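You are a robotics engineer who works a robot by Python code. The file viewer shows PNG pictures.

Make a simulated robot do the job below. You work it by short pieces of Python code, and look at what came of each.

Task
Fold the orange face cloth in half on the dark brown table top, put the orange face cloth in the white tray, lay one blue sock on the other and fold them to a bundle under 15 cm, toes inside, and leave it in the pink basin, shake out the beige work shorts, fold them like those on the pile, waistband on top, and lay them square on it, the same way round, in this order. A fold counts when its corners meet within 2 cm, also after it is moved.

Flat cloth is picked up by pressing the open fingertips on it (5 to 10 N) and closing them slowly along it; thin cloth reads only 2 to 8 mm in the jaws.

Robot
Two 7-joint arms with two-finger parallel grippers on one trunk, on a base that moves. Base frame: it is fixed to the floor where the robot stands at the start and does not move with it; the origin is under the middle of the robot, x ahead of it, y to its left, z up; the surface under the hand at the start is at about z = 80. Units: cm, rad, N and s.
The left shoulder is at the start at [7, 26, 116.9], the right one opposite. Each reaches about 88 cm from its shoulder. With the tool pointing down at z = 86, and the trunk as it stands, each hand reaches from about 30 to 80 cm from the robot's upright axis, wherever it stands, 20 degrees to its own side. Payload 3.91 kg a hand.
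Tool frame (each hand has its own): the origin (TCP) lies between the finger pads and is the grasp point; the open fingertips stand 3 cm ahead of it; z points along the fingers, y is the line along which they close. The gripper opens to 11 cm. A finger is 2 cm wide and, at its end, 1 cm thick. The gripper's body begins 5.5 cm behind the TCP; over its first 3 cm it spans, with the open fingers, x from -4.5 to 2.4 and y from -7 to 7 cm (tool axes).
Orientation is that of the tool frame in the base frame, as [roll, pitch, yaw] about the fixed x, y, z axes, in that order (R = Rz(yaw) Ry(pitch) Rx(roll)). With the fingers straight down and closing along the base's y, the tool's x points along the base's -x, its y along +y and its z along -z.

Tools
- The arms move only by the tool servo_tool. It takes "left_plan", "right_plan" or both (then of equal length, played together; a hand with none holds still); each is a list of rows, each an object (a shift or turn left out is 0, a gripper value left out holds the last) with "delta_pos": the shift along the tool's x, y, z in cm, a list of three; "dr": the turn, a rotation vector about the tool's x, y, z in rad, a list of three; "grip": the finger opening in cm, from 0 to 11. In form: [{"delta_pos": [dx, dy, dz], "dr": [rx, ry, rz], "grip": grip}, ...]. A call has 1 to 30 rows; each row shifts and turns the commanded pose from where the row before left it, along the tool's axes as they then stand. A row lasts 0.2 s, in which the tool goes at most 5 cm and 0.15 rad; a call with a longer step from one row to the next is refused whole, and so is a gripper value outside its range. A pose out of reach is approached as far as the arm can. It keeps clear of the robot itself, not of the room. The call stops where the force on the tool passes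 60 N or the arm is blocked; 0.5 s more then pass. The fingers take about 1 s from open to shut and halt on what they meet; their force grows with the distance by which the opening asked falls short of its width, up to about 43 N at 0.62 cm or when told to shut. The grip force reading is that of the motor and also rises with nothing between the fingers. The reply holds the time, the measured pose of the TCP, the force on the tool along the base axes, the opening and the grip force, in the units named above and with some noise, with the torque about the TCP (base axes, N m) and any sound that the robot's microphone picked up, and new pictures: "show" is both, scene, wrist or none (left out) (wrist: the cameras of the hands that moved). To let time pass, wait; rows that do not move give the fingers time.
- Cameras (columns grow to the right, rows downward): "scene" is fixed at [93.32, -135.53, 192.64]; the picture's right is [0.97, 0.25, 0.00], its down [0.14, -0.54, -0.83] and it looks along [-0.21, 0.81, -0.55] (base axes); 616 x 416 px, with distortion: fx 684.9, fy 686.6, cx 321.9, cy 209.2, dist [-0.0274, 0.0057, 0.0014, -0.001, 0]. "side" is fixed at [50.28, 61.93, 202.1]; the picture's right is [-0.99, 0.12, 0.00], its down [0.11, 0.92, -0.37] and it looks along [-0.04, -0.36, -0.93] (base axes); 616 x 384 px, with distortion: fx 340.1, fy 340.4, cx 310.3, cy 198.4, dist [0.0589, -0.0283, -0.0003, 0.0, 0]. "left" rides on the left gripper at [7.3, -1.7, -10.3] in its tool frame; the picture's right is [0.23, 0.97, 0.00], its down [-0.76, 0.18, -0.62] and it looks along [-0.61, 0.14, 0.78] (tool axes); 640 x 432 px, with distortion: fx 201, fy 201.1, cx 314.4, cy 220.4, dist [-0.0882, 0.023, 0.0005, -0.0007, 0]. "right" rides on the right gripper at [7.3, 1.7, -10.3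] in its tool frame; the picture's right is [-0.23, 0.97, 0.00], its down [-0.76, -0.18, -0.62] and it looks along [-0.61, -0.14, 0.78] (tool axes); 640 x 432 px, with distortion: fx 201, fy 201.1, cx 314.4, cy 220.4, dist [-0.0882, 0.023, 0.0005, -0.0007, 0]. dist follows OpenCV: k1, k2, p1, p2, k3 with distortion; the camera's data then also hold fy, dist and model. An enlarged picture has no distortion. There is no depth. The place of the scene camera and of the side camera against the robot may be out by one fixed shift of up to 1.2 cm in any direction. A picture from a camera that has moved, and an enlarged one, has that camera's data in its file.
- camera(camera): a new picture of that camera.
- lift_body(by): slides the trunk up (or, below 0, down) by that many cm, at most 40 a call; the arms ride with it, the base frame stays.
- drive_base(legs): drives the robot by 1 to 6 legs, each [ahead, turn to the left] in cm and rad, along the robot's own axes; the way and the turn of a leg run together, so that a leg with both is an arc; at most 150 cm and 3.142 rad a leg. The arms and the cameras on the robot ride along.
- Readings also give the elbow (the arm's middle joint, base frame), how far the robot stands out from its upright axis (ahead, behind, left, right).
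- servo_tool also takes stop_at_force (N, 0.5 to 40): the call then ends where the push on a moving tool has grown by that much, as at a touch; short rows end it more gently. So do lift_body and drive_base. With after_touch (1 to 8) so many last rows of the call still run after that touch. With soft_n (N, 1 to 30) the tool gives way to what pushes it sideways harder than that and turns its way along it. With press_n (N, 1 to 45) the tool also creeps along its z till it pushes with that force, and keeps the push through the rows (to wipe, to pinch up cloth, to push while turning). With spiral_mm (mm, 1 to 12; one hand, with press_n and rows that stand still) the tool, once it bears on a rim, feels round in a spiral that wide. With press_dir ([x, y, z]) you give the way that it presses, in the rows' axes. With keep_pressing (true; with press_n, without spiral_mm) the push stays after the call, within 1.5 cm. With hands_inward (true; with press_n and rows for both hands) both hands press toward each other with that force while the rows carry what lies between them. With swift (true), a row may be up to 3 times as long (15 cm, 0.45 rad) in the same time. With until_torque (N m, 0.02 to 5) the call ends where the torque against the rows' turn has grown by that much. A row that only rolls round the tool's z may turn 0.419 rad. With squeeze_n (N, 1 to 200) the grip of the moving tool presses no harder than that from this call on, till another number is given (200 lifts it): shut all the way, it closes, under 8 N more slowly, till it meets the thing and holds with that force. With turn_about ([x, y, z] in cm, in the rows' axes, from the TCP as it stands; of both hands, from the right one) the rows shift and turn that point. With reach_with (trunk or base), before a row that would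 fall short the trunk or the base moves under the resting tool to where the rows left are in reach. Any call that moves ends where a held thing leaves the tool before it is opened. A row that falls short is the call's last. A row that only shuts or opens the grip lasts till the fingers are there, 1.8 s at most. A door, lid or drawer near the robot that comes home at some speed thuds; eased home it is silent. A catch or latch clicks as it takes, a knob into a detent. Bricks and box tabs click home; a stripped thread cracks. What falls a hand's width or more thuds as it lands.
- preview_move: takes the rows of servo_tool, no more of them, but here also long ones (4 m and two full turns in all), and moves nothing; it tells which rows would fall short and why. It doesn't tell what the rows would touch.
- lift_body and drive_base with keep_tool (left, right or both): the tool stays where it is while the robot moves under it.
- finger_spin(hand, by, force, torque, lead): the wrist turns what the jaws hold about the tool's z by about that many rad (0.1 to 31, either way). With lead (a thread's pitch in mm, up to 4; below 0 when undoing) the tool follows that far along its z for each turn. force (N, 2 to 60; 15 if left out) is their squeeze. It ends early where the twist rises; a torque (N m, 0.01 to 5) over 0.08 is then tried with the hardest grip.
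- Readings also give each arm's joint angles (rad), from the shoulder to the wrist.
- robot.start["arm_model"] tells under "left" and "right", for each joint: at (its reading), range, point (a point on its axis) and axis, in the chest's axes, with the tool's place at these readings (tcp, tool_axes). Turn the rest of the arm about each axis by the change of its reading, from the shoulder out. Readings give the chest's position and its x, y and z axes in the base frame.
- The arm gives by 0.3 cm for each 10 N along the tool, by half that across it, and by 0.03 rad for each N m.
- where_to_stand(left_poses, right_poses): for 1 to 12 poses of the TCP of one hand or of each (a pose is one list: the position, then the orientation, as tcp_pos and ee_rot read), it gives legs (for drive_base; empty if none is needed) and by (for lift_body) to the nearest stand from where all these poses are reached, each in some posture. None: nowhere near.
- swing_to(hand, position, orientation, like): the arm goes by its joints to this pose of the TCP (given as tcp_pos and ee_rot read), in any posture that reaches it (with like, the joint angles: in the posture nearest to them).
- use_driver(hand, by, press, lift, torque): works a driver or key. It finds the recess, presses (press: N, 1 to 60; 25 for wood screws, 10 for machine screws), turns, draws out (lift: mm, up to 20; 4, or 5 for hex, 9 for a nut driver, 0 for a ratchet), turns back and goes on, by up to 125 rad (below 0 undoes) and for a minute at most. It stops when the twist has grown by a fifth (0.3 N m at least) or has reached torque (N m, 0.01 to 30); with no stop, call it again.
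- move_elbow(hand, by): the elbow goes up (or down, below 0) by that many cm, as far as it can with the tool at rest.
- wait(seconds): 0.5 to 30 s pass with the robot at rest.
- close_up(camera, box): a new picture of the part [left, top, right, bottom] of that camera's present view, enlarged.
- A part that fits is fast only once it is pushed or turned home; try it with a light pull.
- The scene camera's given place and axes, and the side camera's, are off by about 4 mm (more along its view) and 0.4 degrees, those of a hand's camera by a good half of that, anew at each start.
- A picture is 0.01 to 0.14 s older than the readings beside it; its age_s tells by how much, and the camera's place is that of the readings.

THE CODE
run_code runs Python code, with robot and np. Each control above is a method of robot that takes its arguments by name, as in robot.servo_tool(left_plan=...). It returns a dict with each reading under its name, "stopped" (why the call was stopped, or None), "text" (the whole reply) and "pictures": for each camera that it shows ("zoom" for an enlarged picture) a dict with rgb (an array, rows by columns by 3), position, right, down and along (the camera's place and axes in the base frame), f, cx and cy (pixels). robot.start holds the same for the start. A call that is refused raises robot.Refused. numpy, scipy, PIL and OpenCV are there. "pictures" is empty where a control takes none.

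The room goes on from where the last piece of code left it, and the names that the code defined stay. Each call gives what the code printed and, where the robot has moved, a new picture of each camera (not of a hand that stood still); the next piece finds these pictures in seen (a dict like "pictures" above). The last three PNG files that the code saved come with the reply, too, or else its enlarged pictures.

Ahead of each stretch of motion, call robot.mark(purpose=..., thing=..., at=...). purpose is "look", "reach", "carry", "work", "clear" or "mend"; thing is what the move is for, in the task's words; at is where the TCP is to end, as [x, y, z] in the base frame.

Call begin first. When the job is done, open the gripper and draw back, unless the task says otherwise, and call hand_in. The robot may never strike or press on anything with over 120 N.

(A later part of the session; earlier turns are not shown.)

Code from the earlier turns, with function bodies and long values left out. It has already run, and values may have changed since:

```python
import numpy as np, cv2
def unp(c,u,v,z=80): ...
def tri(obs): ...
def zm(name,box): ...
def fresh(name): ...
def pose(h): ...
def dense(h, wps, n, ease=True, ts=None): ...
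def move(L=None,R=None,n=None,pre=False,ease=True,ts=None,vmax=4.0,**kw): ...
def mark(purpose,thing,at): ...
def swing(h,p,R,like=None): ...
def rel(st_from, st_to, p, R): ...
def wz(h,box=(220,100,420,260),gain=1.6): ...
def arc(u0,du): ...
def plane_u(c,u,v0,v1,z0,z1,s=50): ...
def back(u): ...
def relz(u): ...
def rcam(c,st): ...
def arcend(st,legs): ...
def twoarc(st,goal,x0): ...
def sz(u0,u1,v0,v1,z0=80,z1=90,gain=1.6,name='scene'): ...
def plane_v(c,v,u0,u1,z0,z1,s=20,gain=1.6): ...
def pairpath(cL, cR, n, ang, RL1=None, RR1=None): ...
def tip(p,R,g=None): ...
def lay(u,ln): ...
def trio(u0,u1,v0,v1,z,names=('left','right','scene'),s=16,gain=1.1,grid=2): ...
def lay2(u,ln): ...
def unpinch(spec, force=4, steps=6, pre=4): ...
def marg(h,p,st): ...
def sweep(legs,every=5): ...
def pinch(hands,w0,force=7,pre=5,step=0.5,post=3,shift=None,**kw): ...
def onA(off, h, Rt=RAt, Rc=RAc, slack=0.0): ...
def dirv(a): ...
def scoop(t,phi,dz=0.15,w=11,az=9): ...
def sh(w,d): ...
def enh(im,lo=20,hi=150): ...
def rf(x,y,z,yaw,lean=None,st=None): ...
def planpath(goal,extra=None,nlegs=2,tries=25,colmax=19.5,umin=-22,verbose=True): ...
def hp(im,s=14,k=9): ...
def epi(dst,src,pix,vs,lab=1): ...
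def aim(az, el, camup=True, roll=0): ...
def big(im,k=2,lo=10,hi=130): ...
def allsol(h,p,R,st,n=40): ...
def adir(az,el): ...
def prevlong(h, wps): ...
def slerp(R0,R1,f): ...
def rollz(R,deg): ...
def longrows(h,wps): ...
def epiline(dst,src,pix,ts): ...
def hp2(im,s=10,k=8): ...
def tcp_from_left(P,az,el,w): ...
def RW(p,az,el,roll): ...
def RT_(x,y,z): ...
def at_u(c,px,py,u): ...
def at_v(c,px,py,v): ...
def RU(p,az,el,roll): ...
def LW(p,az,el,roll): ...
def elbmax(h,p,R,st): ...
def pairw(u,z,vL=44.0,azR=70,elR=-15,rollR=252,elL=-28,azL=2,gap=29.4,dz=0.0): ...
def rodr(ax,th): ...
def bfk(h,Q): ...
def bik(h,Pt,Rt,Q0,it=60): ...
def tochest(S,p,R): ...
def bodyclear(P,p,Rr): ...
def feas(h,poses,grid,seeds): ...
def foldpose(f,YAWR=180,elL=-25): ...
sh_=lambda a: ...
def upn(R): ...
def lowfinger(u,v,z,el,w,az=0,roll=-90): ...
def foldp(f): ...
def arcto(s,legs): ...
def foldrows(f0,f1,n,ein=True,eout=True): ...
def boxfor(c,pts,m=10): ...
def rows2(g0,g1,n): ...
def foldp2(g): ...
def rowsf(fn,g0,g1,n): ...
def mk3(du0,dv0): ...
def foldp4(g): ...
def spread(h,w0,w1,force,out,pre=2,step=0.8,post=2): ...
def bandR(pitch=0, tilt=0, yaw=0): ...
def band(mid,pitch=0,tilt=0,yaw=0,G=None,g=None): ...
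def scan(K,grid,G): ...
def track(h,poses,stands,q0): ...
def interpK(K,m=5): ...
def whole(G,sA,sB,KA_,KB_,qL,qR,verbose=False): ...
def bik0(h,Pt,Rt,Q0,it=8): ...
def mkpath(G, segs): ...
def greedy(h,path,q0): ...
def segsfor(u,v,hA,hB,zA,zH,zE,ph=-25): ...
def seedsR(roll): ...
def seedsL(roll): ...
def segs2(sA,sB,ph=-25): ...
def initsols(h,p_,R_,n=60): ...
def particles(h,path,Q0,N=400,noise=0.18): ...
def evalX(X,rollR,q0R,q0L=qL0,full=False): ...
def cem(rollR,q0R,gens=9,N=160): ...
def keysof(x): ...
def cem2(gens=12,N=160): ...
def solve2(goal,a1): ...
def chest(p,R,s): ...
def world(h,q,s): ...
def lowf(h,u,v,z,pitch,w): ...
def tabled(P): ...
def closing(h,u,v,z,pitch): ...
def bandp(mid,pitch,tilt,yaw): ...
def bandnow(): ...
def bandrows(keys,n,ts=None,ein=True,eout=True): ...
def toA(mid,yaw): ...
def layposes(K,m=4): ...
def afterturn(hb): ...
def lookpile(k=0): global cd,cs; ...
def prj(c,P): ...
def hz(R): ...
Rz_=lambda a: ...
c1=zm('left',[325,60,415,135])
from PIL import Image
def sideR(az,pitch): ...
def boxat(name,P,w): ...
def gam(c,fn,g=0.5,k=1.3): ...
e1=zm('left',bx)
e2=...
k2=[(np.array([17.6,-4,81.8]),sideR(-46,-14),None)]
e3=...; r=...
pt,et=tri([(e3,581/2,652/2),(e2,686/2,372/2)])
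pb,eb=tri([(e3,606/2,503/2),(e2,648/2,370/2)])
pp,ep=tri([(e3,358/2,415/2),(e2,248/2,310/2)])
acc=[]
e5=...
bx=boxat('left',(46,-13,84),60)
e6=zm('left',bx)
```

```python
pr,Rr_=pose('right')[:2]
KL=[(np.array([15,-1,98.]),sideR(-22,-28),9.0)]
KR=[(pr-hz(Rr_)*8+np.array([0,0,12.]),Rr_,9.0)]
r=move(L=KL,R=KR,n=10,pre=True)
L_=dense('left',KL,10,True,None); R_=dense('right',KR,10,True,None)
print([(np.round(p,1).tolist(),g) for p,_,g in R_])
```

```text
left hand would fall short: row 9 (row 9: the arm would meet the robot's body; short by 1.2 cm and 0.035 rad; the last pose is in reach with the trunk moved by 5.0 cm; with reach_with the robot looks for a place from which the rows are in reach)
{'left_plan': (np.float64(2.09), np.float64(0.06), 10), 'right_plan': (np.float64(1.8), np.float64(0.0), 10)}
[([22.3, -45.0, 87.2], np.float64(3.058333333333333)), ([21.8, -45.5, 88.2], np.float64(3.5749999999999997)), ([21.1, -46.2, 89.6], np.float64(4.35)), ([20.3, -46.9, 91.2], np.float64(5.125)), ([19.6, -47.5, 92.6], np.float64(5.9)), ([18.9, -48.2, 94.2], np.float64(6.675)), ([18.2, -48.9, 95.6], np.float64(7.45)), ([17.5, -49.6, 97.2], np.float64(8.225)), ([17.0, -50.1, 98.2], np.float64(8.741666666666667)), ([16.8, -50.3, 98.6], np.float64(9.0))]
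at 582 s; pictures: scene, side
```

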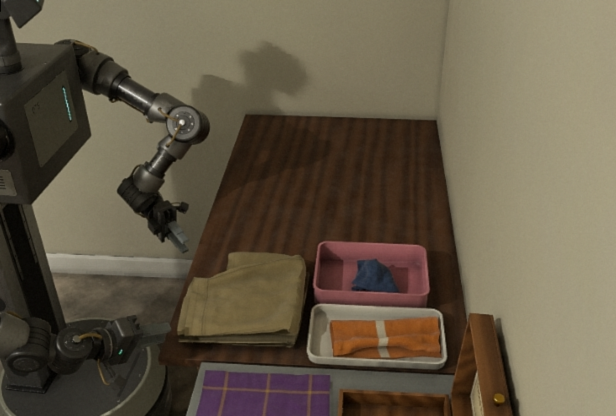

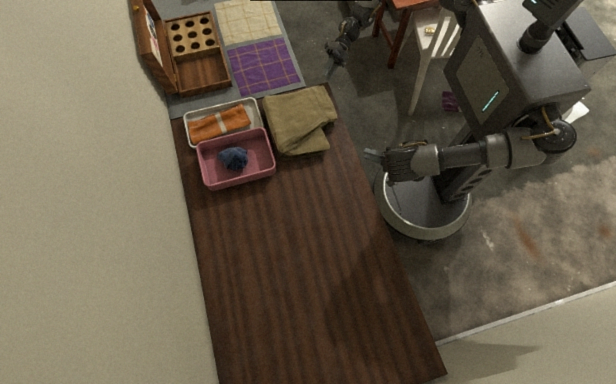

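```python
for tgt,az,pit in(((19,4,96.),-42,-32),((21,6,96.),-45,-35),((22,2,96.),-40,-35)):
    KL=[(np.array(tgt),sideR(az,pit),9.0)]
    r=move(L=KL,R=KR,n=10,pre=True)
    if 'every row' in r['text']:
        mark('clear','beige work shorts',KL[0][0]); r=move(L=KL,R=KR,n=10); break
lookpile()
```

```text
left hand would fall short: row 9, 10 (row 9: joint 3, 4 at its end (1 is at the shoulder); short by 0.8 cm and 0.017 rad; another posture of the arm reaches the last pose; with reach_with the robot looks for a place from which the rows are in reach)
{'left_plan': (np.float64(2.05), np.float64(0.04), 10), 'right_plan': (np.float64(1.8), np.float64(0.0), 10)}
left hand would fall short: row 6, 7, 8, 10 (row 6: joint 3, 5 at its end (1 is at the shoulder); short by 1.1 cm and 0.017 rad; another posture of the arm reaches the last pose; with reach_with the robot looks for a place from which the rows are in reach)
{'left_plan': (np.float64(2.22), np.float64(0.046), 10), 'right_plan': (np.float64(1.8), np.float64(0.0), 10)}
left hand would fall short: row 8, 9 (row 8: joint 3, 5 at its end (1 is at the shoulder); short by 2.1 cm and 0.052 rad; another posture of the arm reaches the last pose; with reach_with the robot looks for a place from which the rows are in reach)
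{'left_plan': (np.float64(2.01), np.float64(0.047), 10), 'right_plan': (np.float64(1.8), np.float64(0.0), 10)}
at 582 s; pictures: scene, side, a.png, b.png
```

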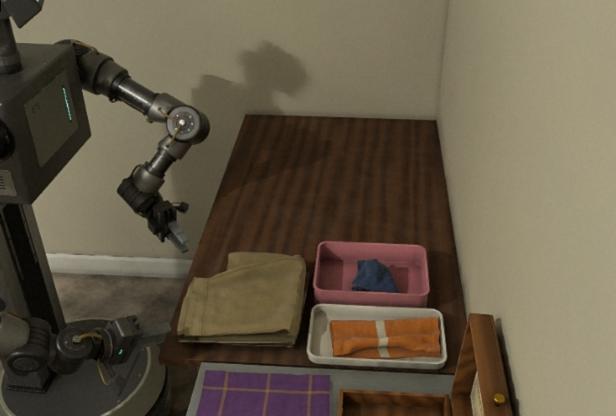

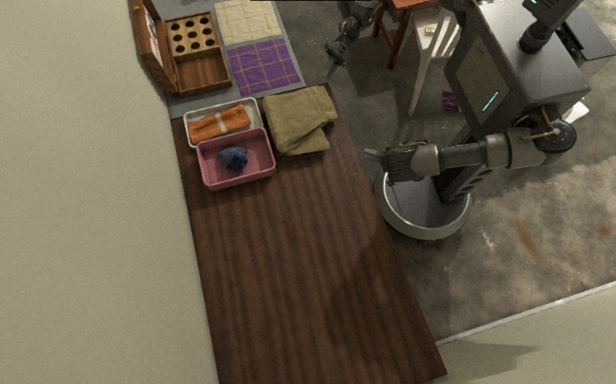

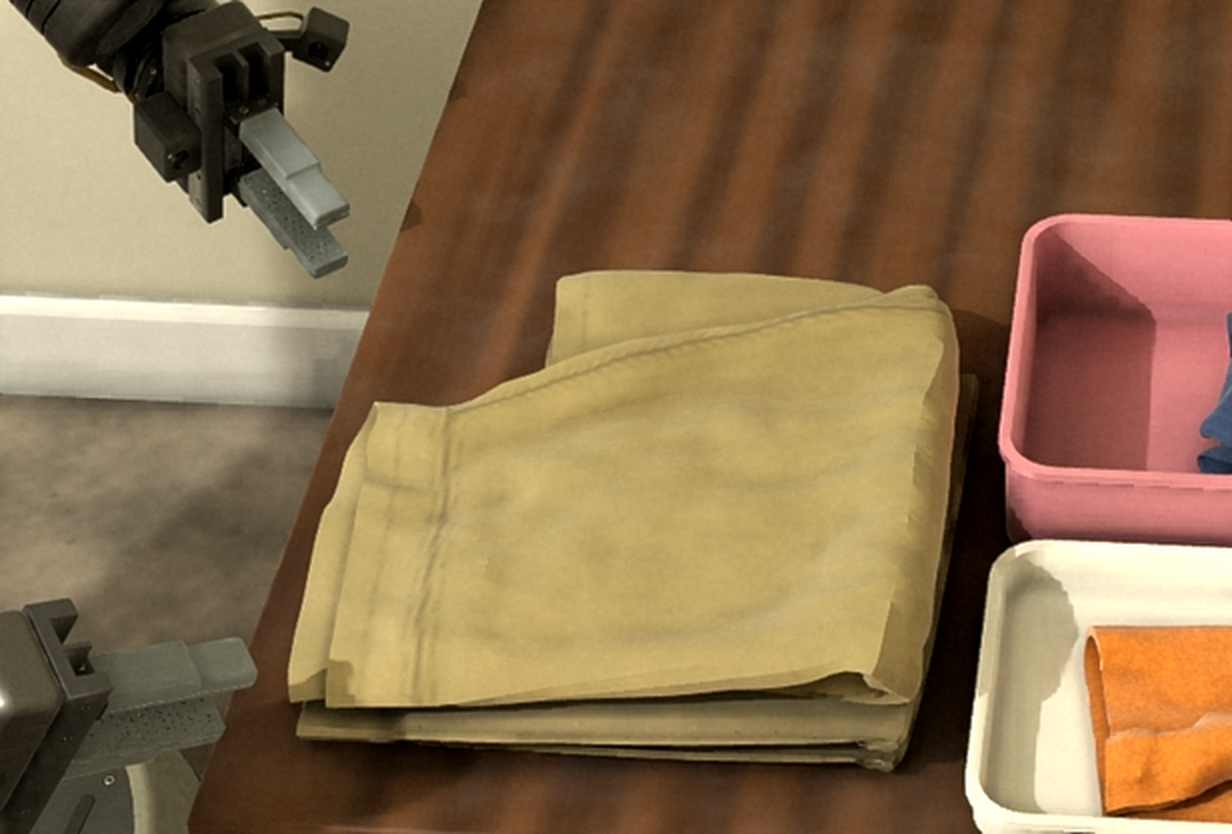

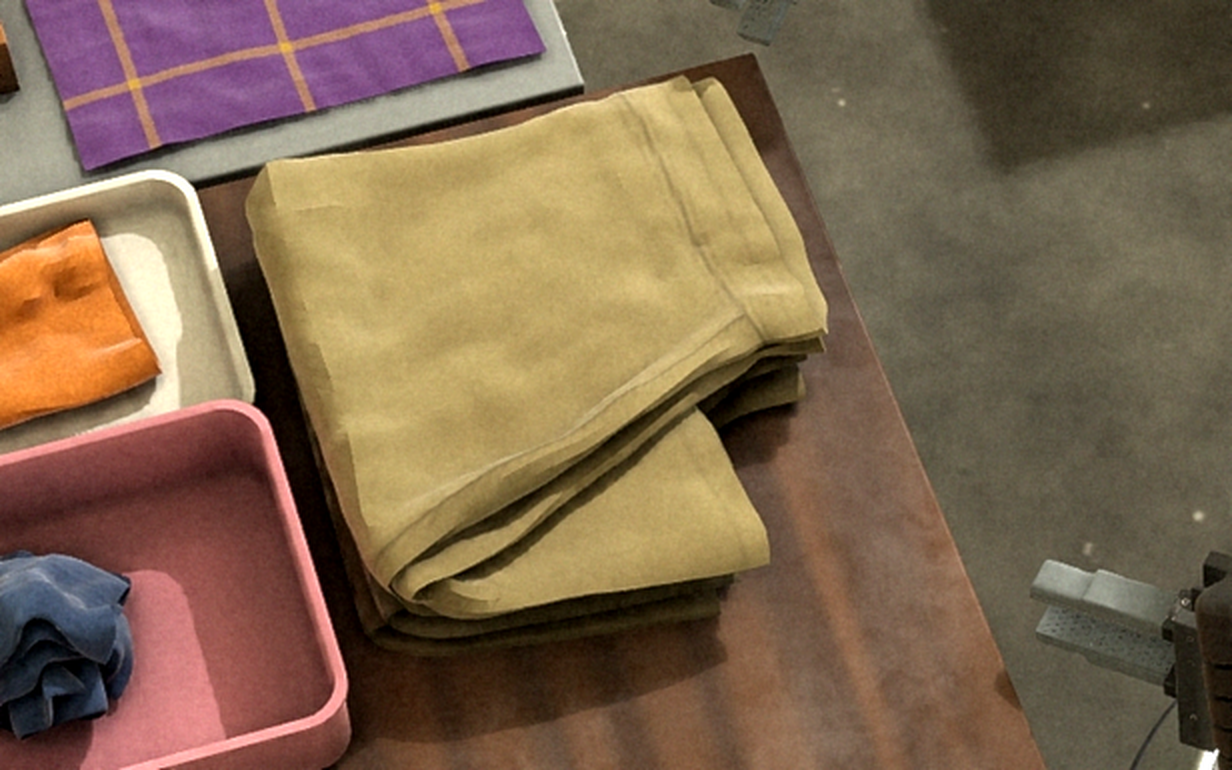

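```python
f1=zm('scene',[295,235,460,372]); big(f1['rgb'],2,5,220).save('a.png')
f2=zm('side',[175,95,285,195]); big(f2['rgb'],2,5,220).save('b.png')
bx=boxat('right',(35,-38.5,83.3),45); f3=zm('right',bx); gam(f3,'c.png',0.6,1.4)
```

```text
at 582 s; pictures: a.png, b.png, c.png
```

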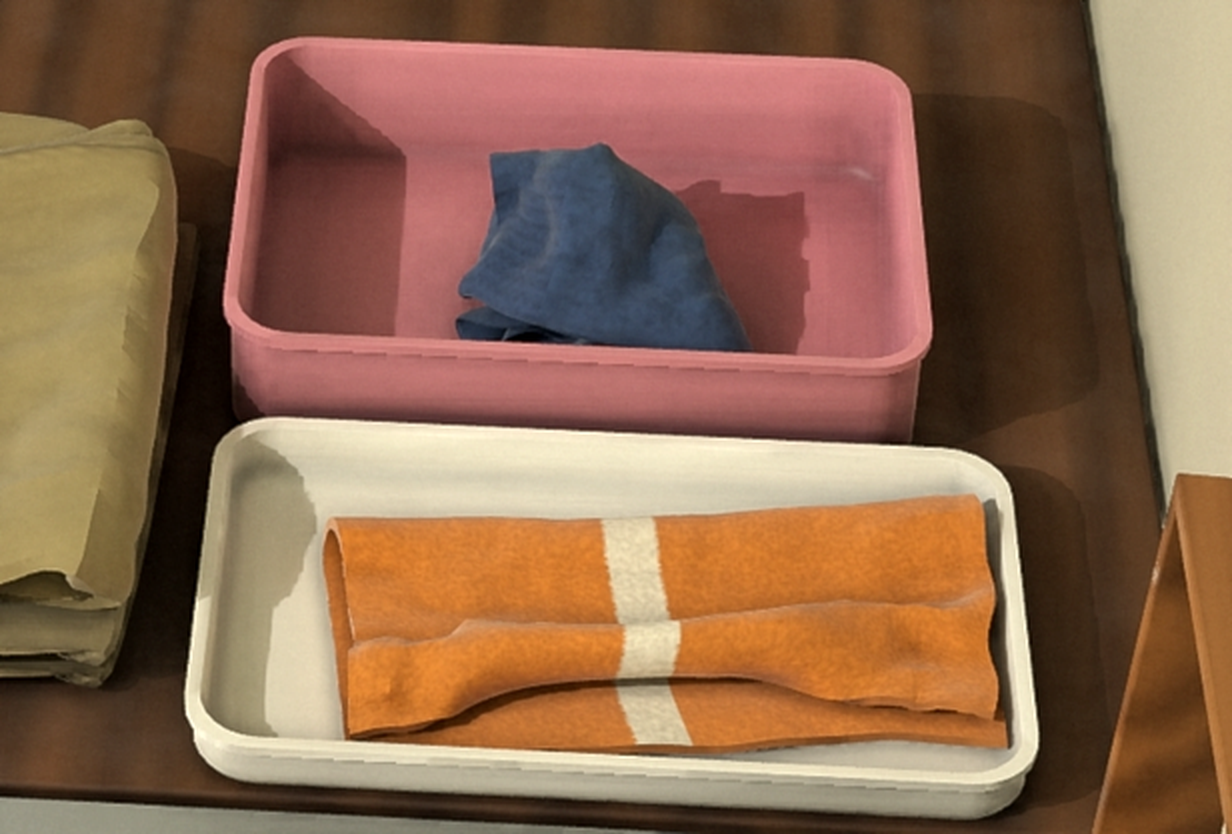

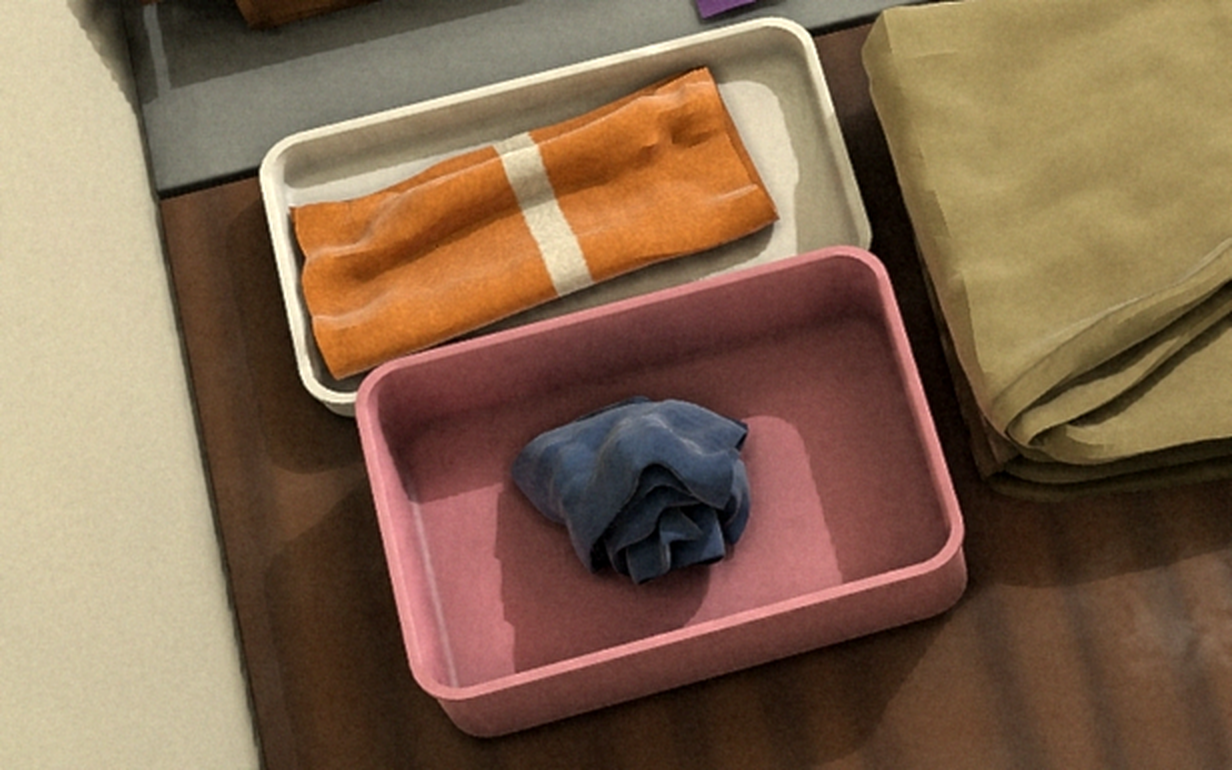

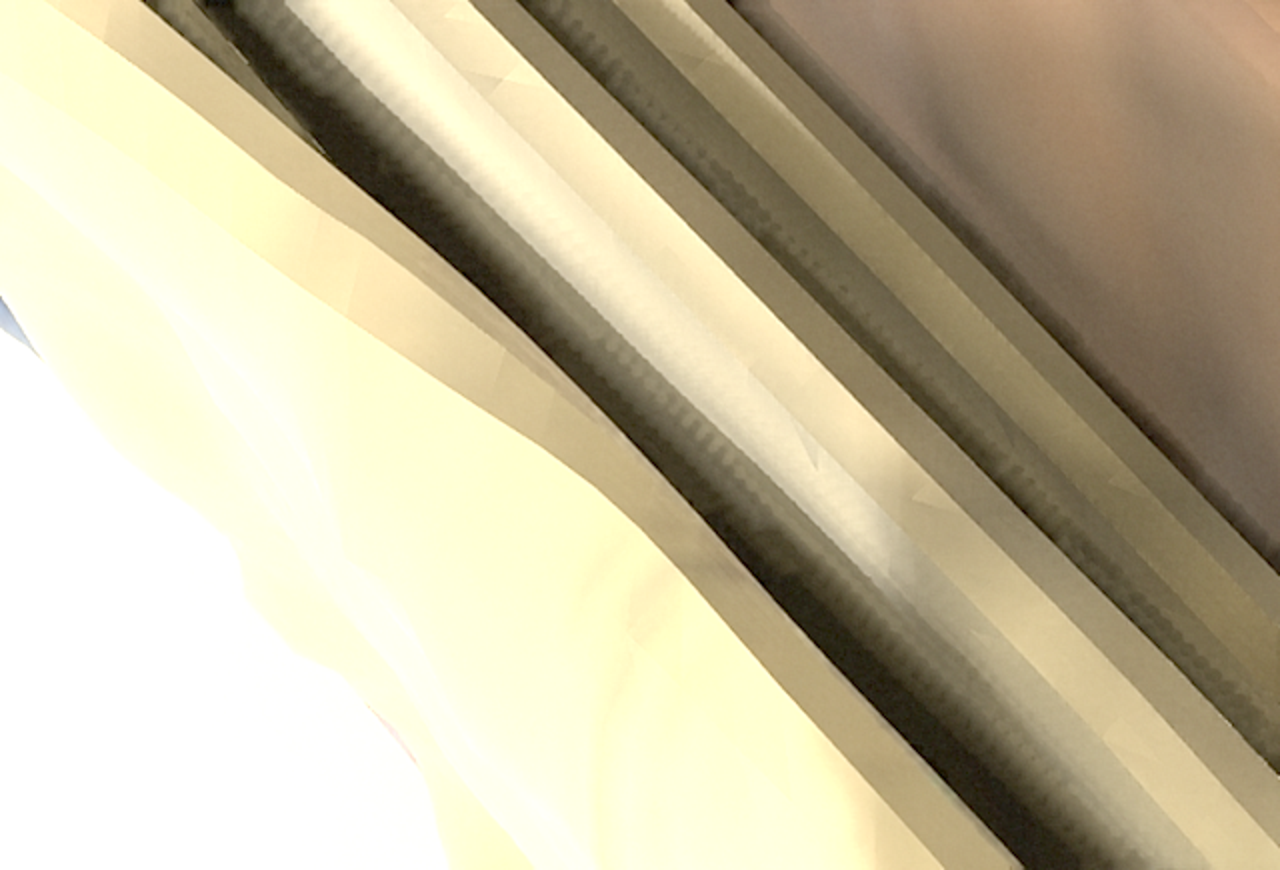

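```python
g1=zm('scene',[415,325,450,365]); big(g1['rgb'],2,5,220).save('a.png')
g2=zm('side',[185,112,210,137]); big(g2['rgb'],2,5,220).save('b.png')
g3=zm('scene',[322,325,362,365]); big(g3['rgb'],2,5,220).save('c.png')
print('near upper',tri([(f1,348/2,737/2),(f2,707/2,68/2)]))
print('far upper',tri([(f1,995/2,717/2),(f2,294/2,208/2)]))
print('mid upper',tri([(f1,645/2,678/2),(f2,510/2,140/2)]),'mid lower',unp(f1,663/2,745/2,80.7))
print('far lower',unp(f1,1006/2,746/2,80.7))
S=[unp(f2,x/2,y/2,82.5) for x,y in((512,470),(748,425),(750,500),(720,560),(640,583),(592,572),(640,397))]
print(max(np.linalg.norm(a-b) for a in S for b in S))
```

```text
near upper (array([ 61.67, -43.54,  81.44]), [np.float64(0.1306694930531092), np.float64(0.13066949305309616)])
far upper (array([ 84.92, -41.12,  81.61]), [np.float64(0.08021141278724318), np.float64(0.08021141278726551)])
mid upper (array([ 72.56, -41.11,  82.71]), [np.float64(0.18295457528917697), np.float64(0.18295457528917625)]) mid lower [ 73.12 -42.43  80.7 ]
far lower [ 85.44 -41.62  80.7 ]
12.43567665455262
at 582 s; pictures: a.png, b.png, c.png
```

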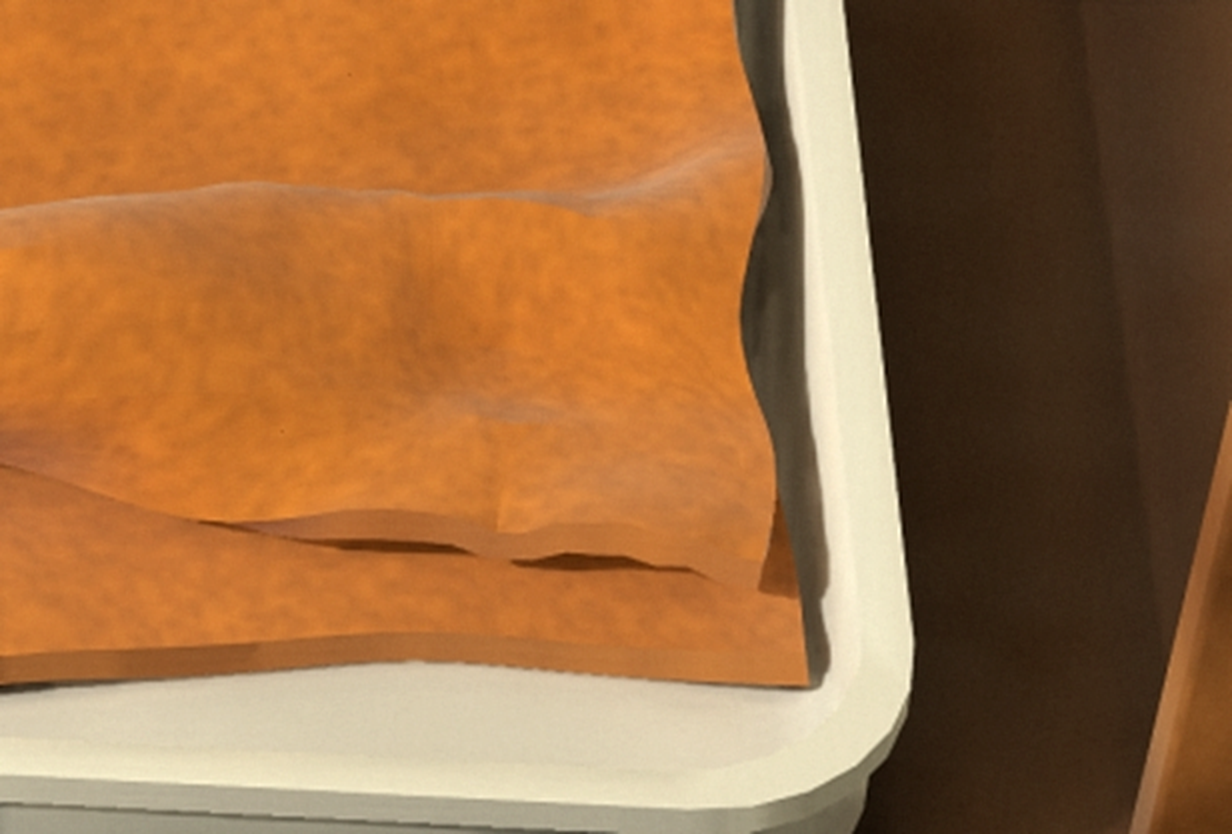

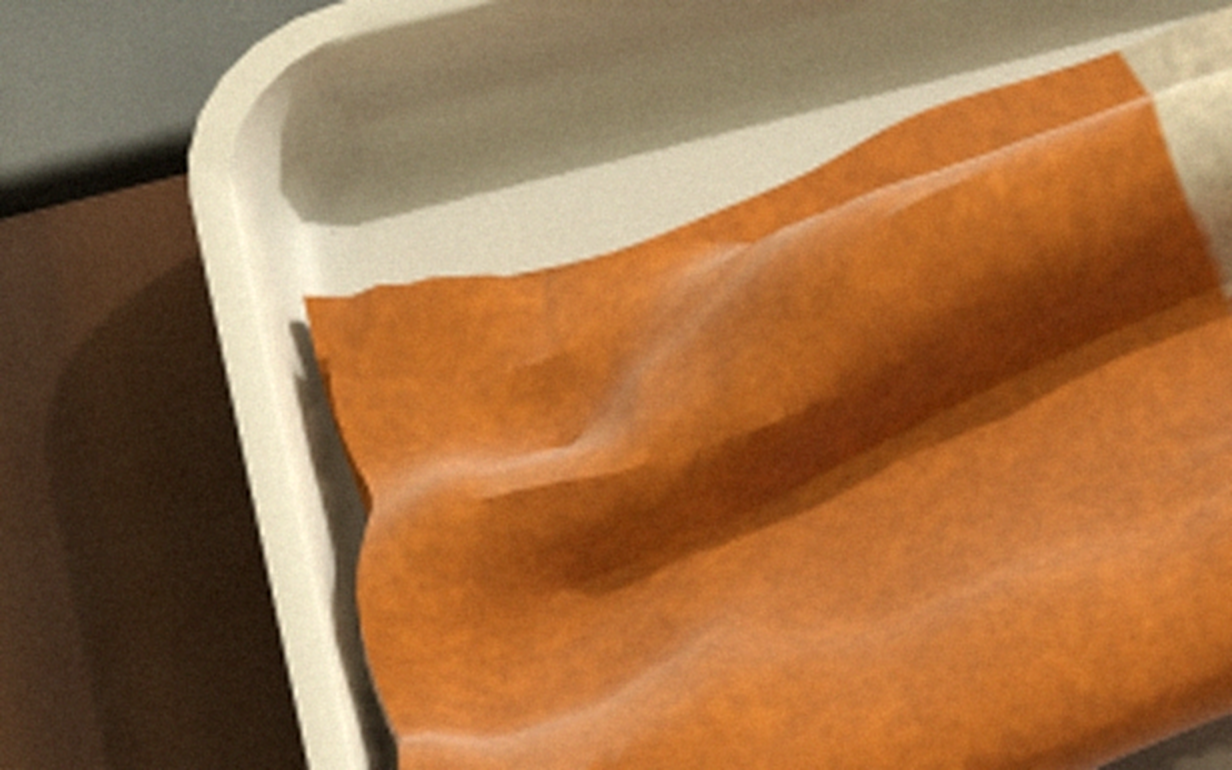

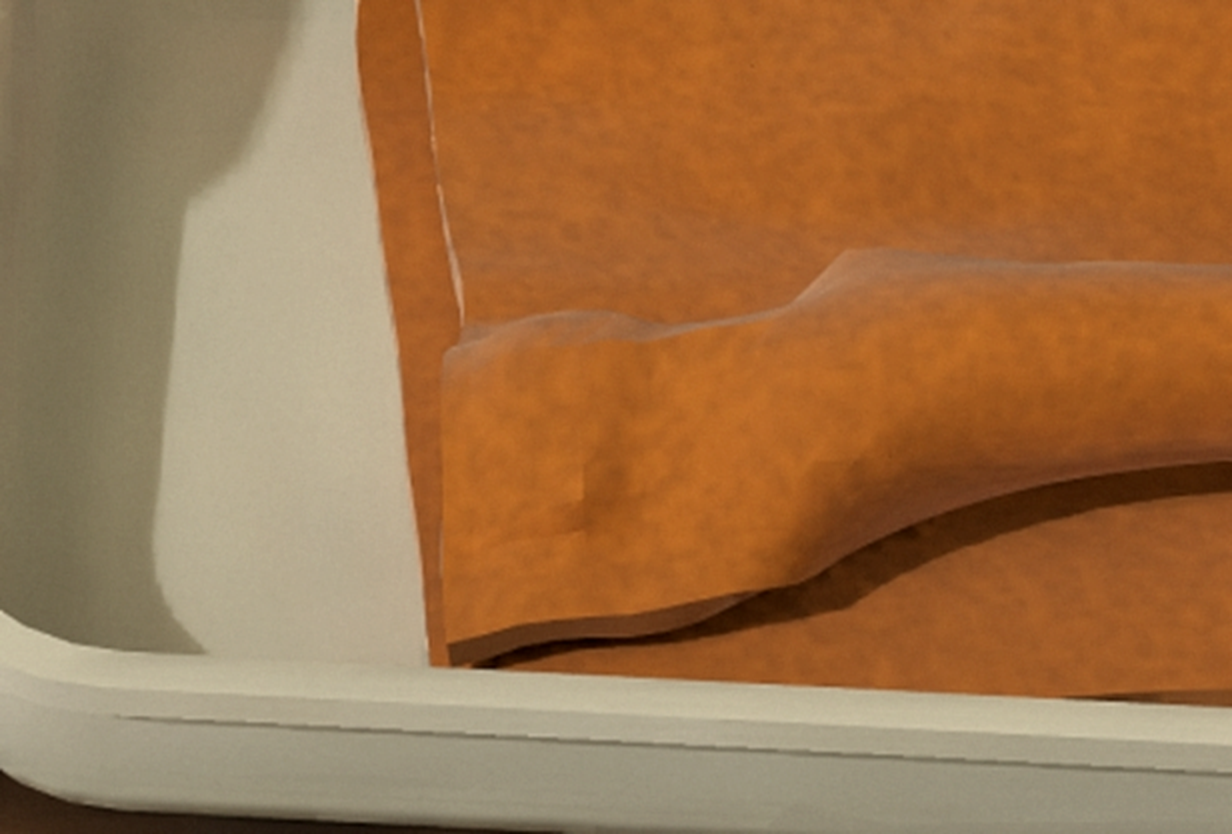

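```python
for tgt,az,pit in(((17.5,-3,95.),-24,-26),((18,-4,94.),-25,-24),((17,-2,93.),-22,-26),((19,-3,95.),-15,-26),((17,0,92.),-20,-25)):
    KL=[(np.array(tgt),sideR(az,pit),9.0)]
    r=move(L=KL,R=KR,n=10,pre=True)
    if 'every row' in r['text']:
        mark('clear','beige work shorts',KL[0][0]); r=move(L=KL,R=KR,n=10); break
lookpile()
```

```text
every row is in reach
{'left_plan': (np.float64(1.66), np.float64(0.054), 10), 'right_plan': (np.float64(1.8), np.float64(0.0), 10)}
left joints allow a turn about the tool's z of: [0.175, -2.793] | right joints allow a turn about the tool's z of: [2.967, -2.967]
L [17.53 -2.88 94.98] z [ 0.82 -0.37 -0.44] yaw -114 open 9.04 gf 0.2 F [-0.25 -0.77  1.  ] q [ 1.09  0.3  -1.7   2.4  -0.36 -1.79  0.29] el [ 17.53  30.6  102.4 ]
R [ 16.72 -50.27  98.74] z [ 0.67  0.65 -0.36] yaw 87 open 9.0 gf 0.0 F [ 1.05 -0.91  0.2 ] q [ 1.1   1.71 -1.61  1.95 -0.01  0.51 -0.02] el [-23.12 -65.36 120.8 ]
stand -23.9 -1.3 -3.8 z 119.9 t 584.7
at 585 s; pictures: scene, right, left, side, a.png, b.png
```

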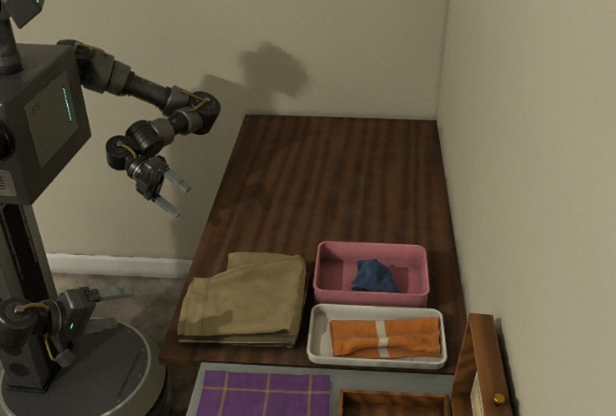

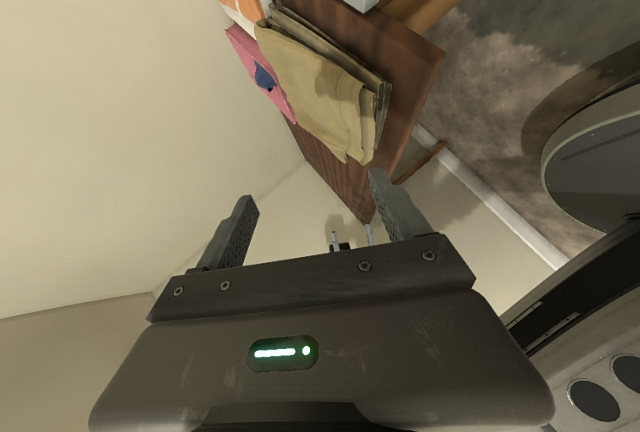

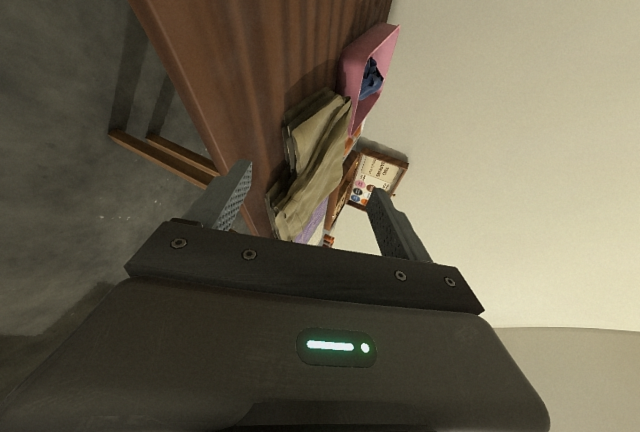

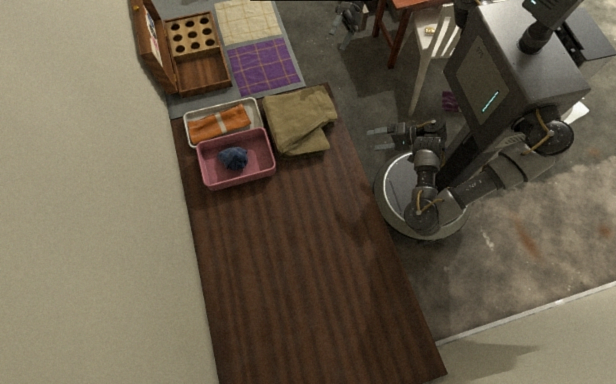

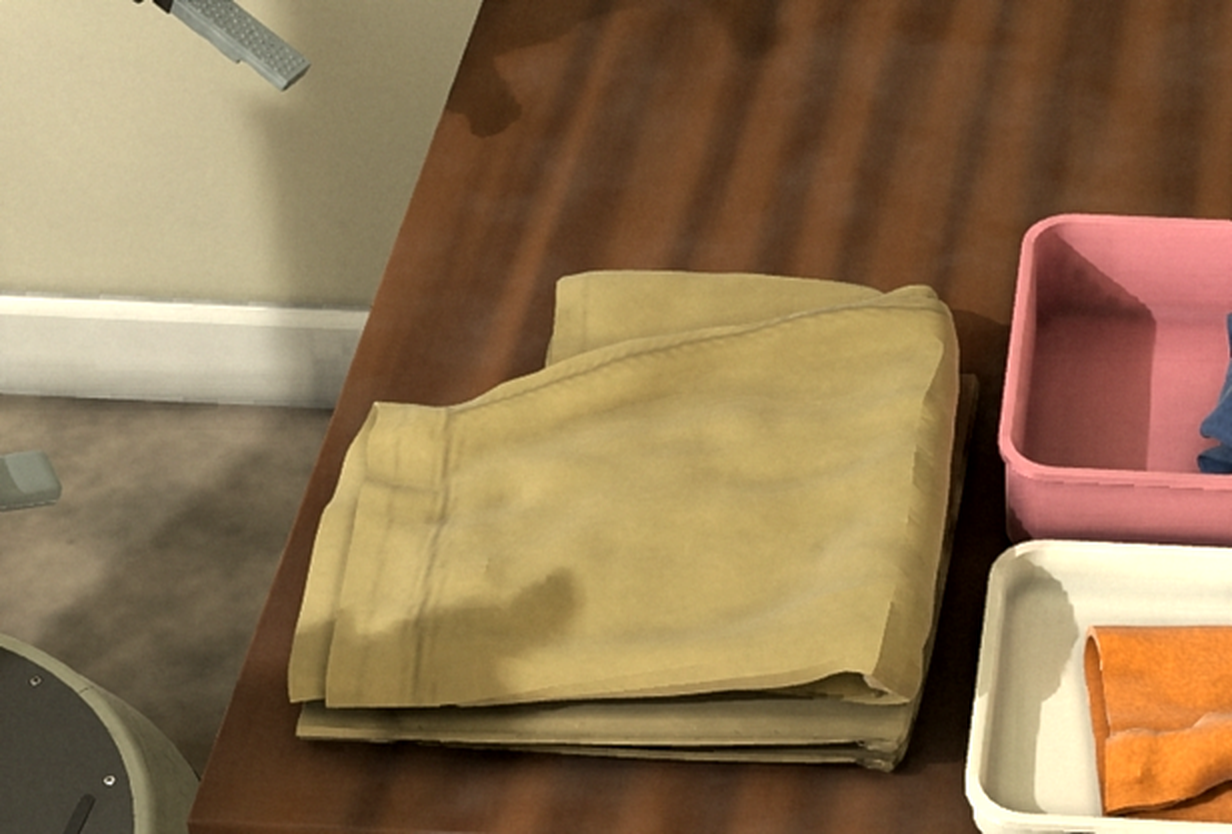

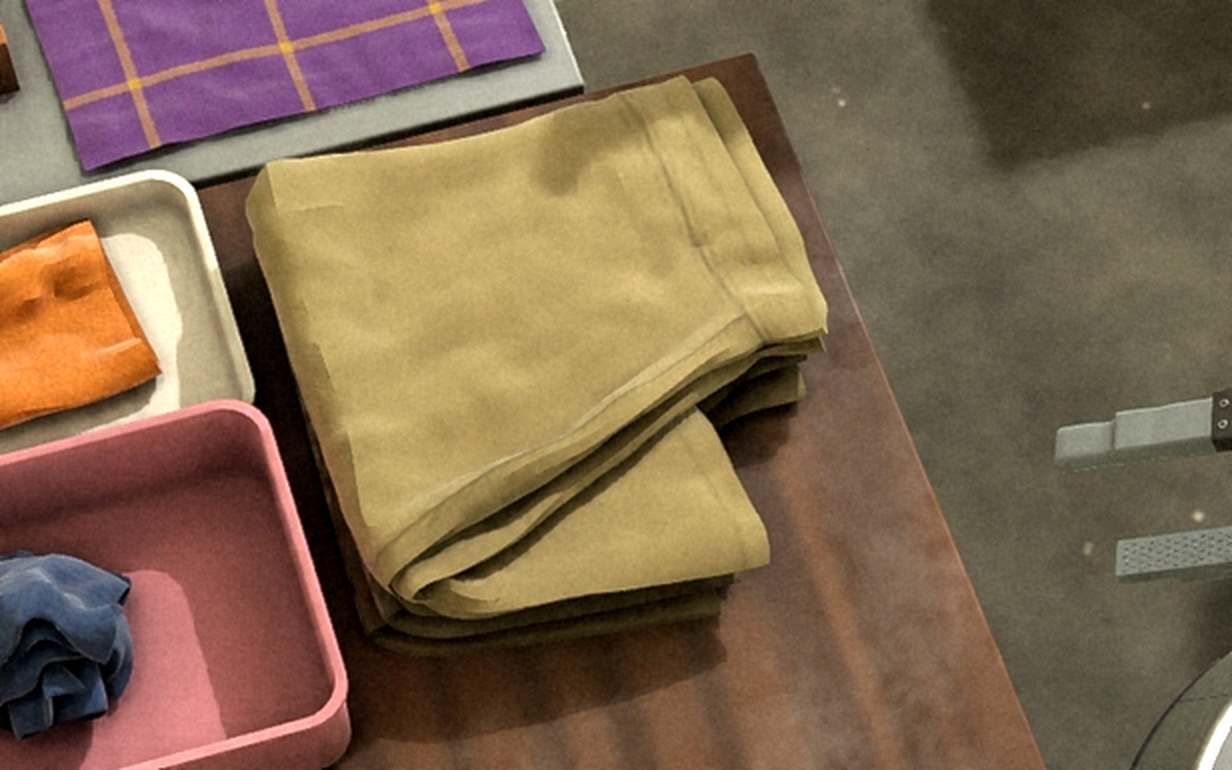

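```python
for nm,fn in(('scene','a.png'),('side','b.png')):
    a=robot.start['pictures'][nm]['rgb']; b=fresh(nm)['rgb']
    im=np.vstack([a,b]).astype(np.uint8); Image.fromarray(im).resize((im.shape[1]*3//2,im.shape[0]*3//2),Image.BICUBIC).save(fn)
```

```text
at 585 s; pictures: a.png, b.png
```

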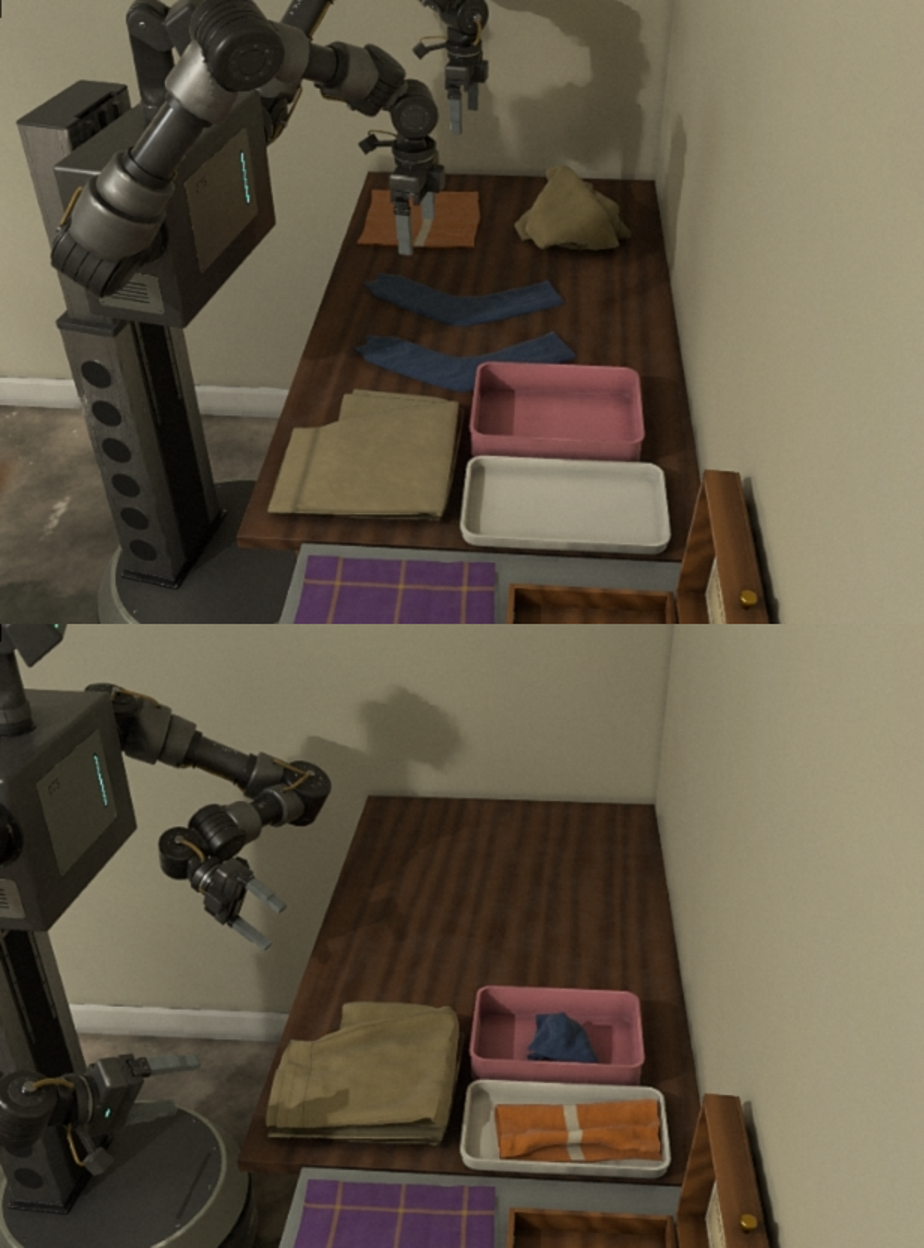

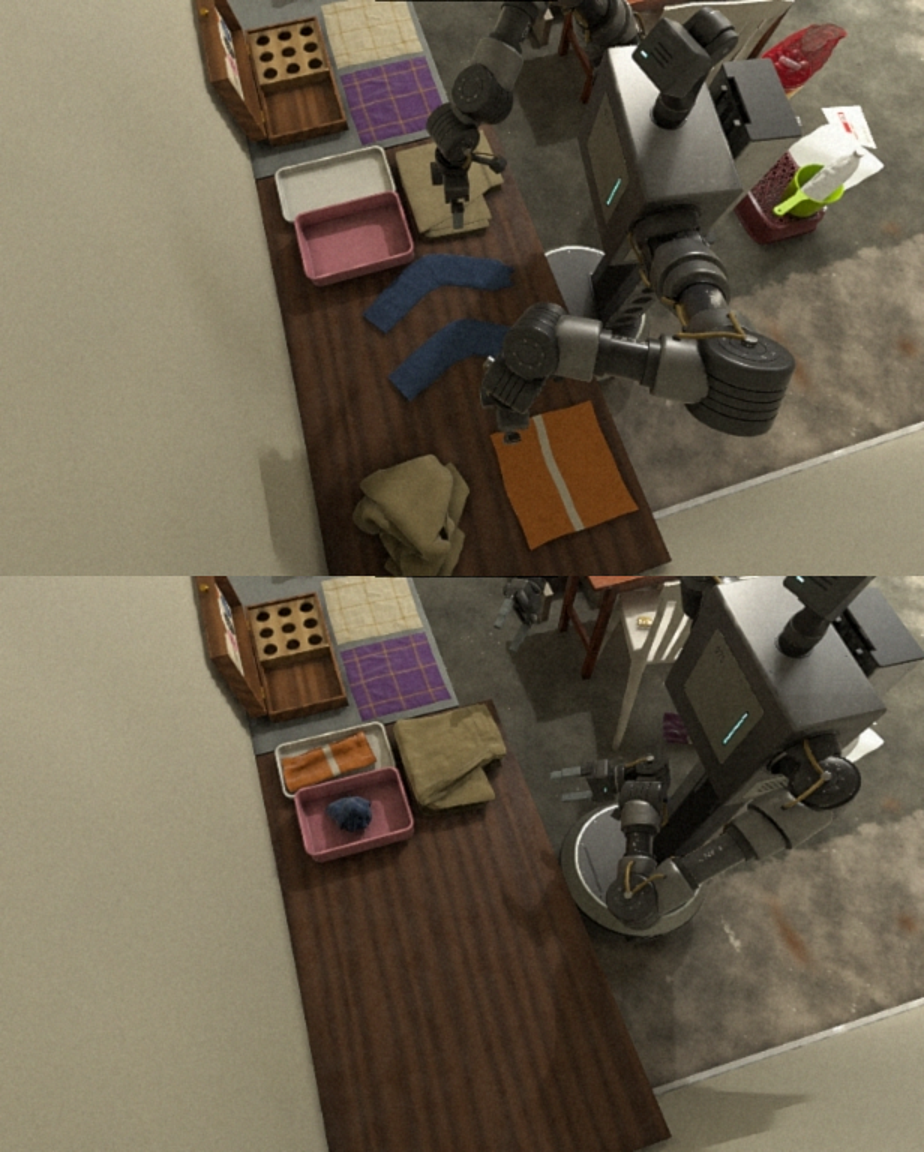

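Request:
hand_in()

```text
Handed in.
```

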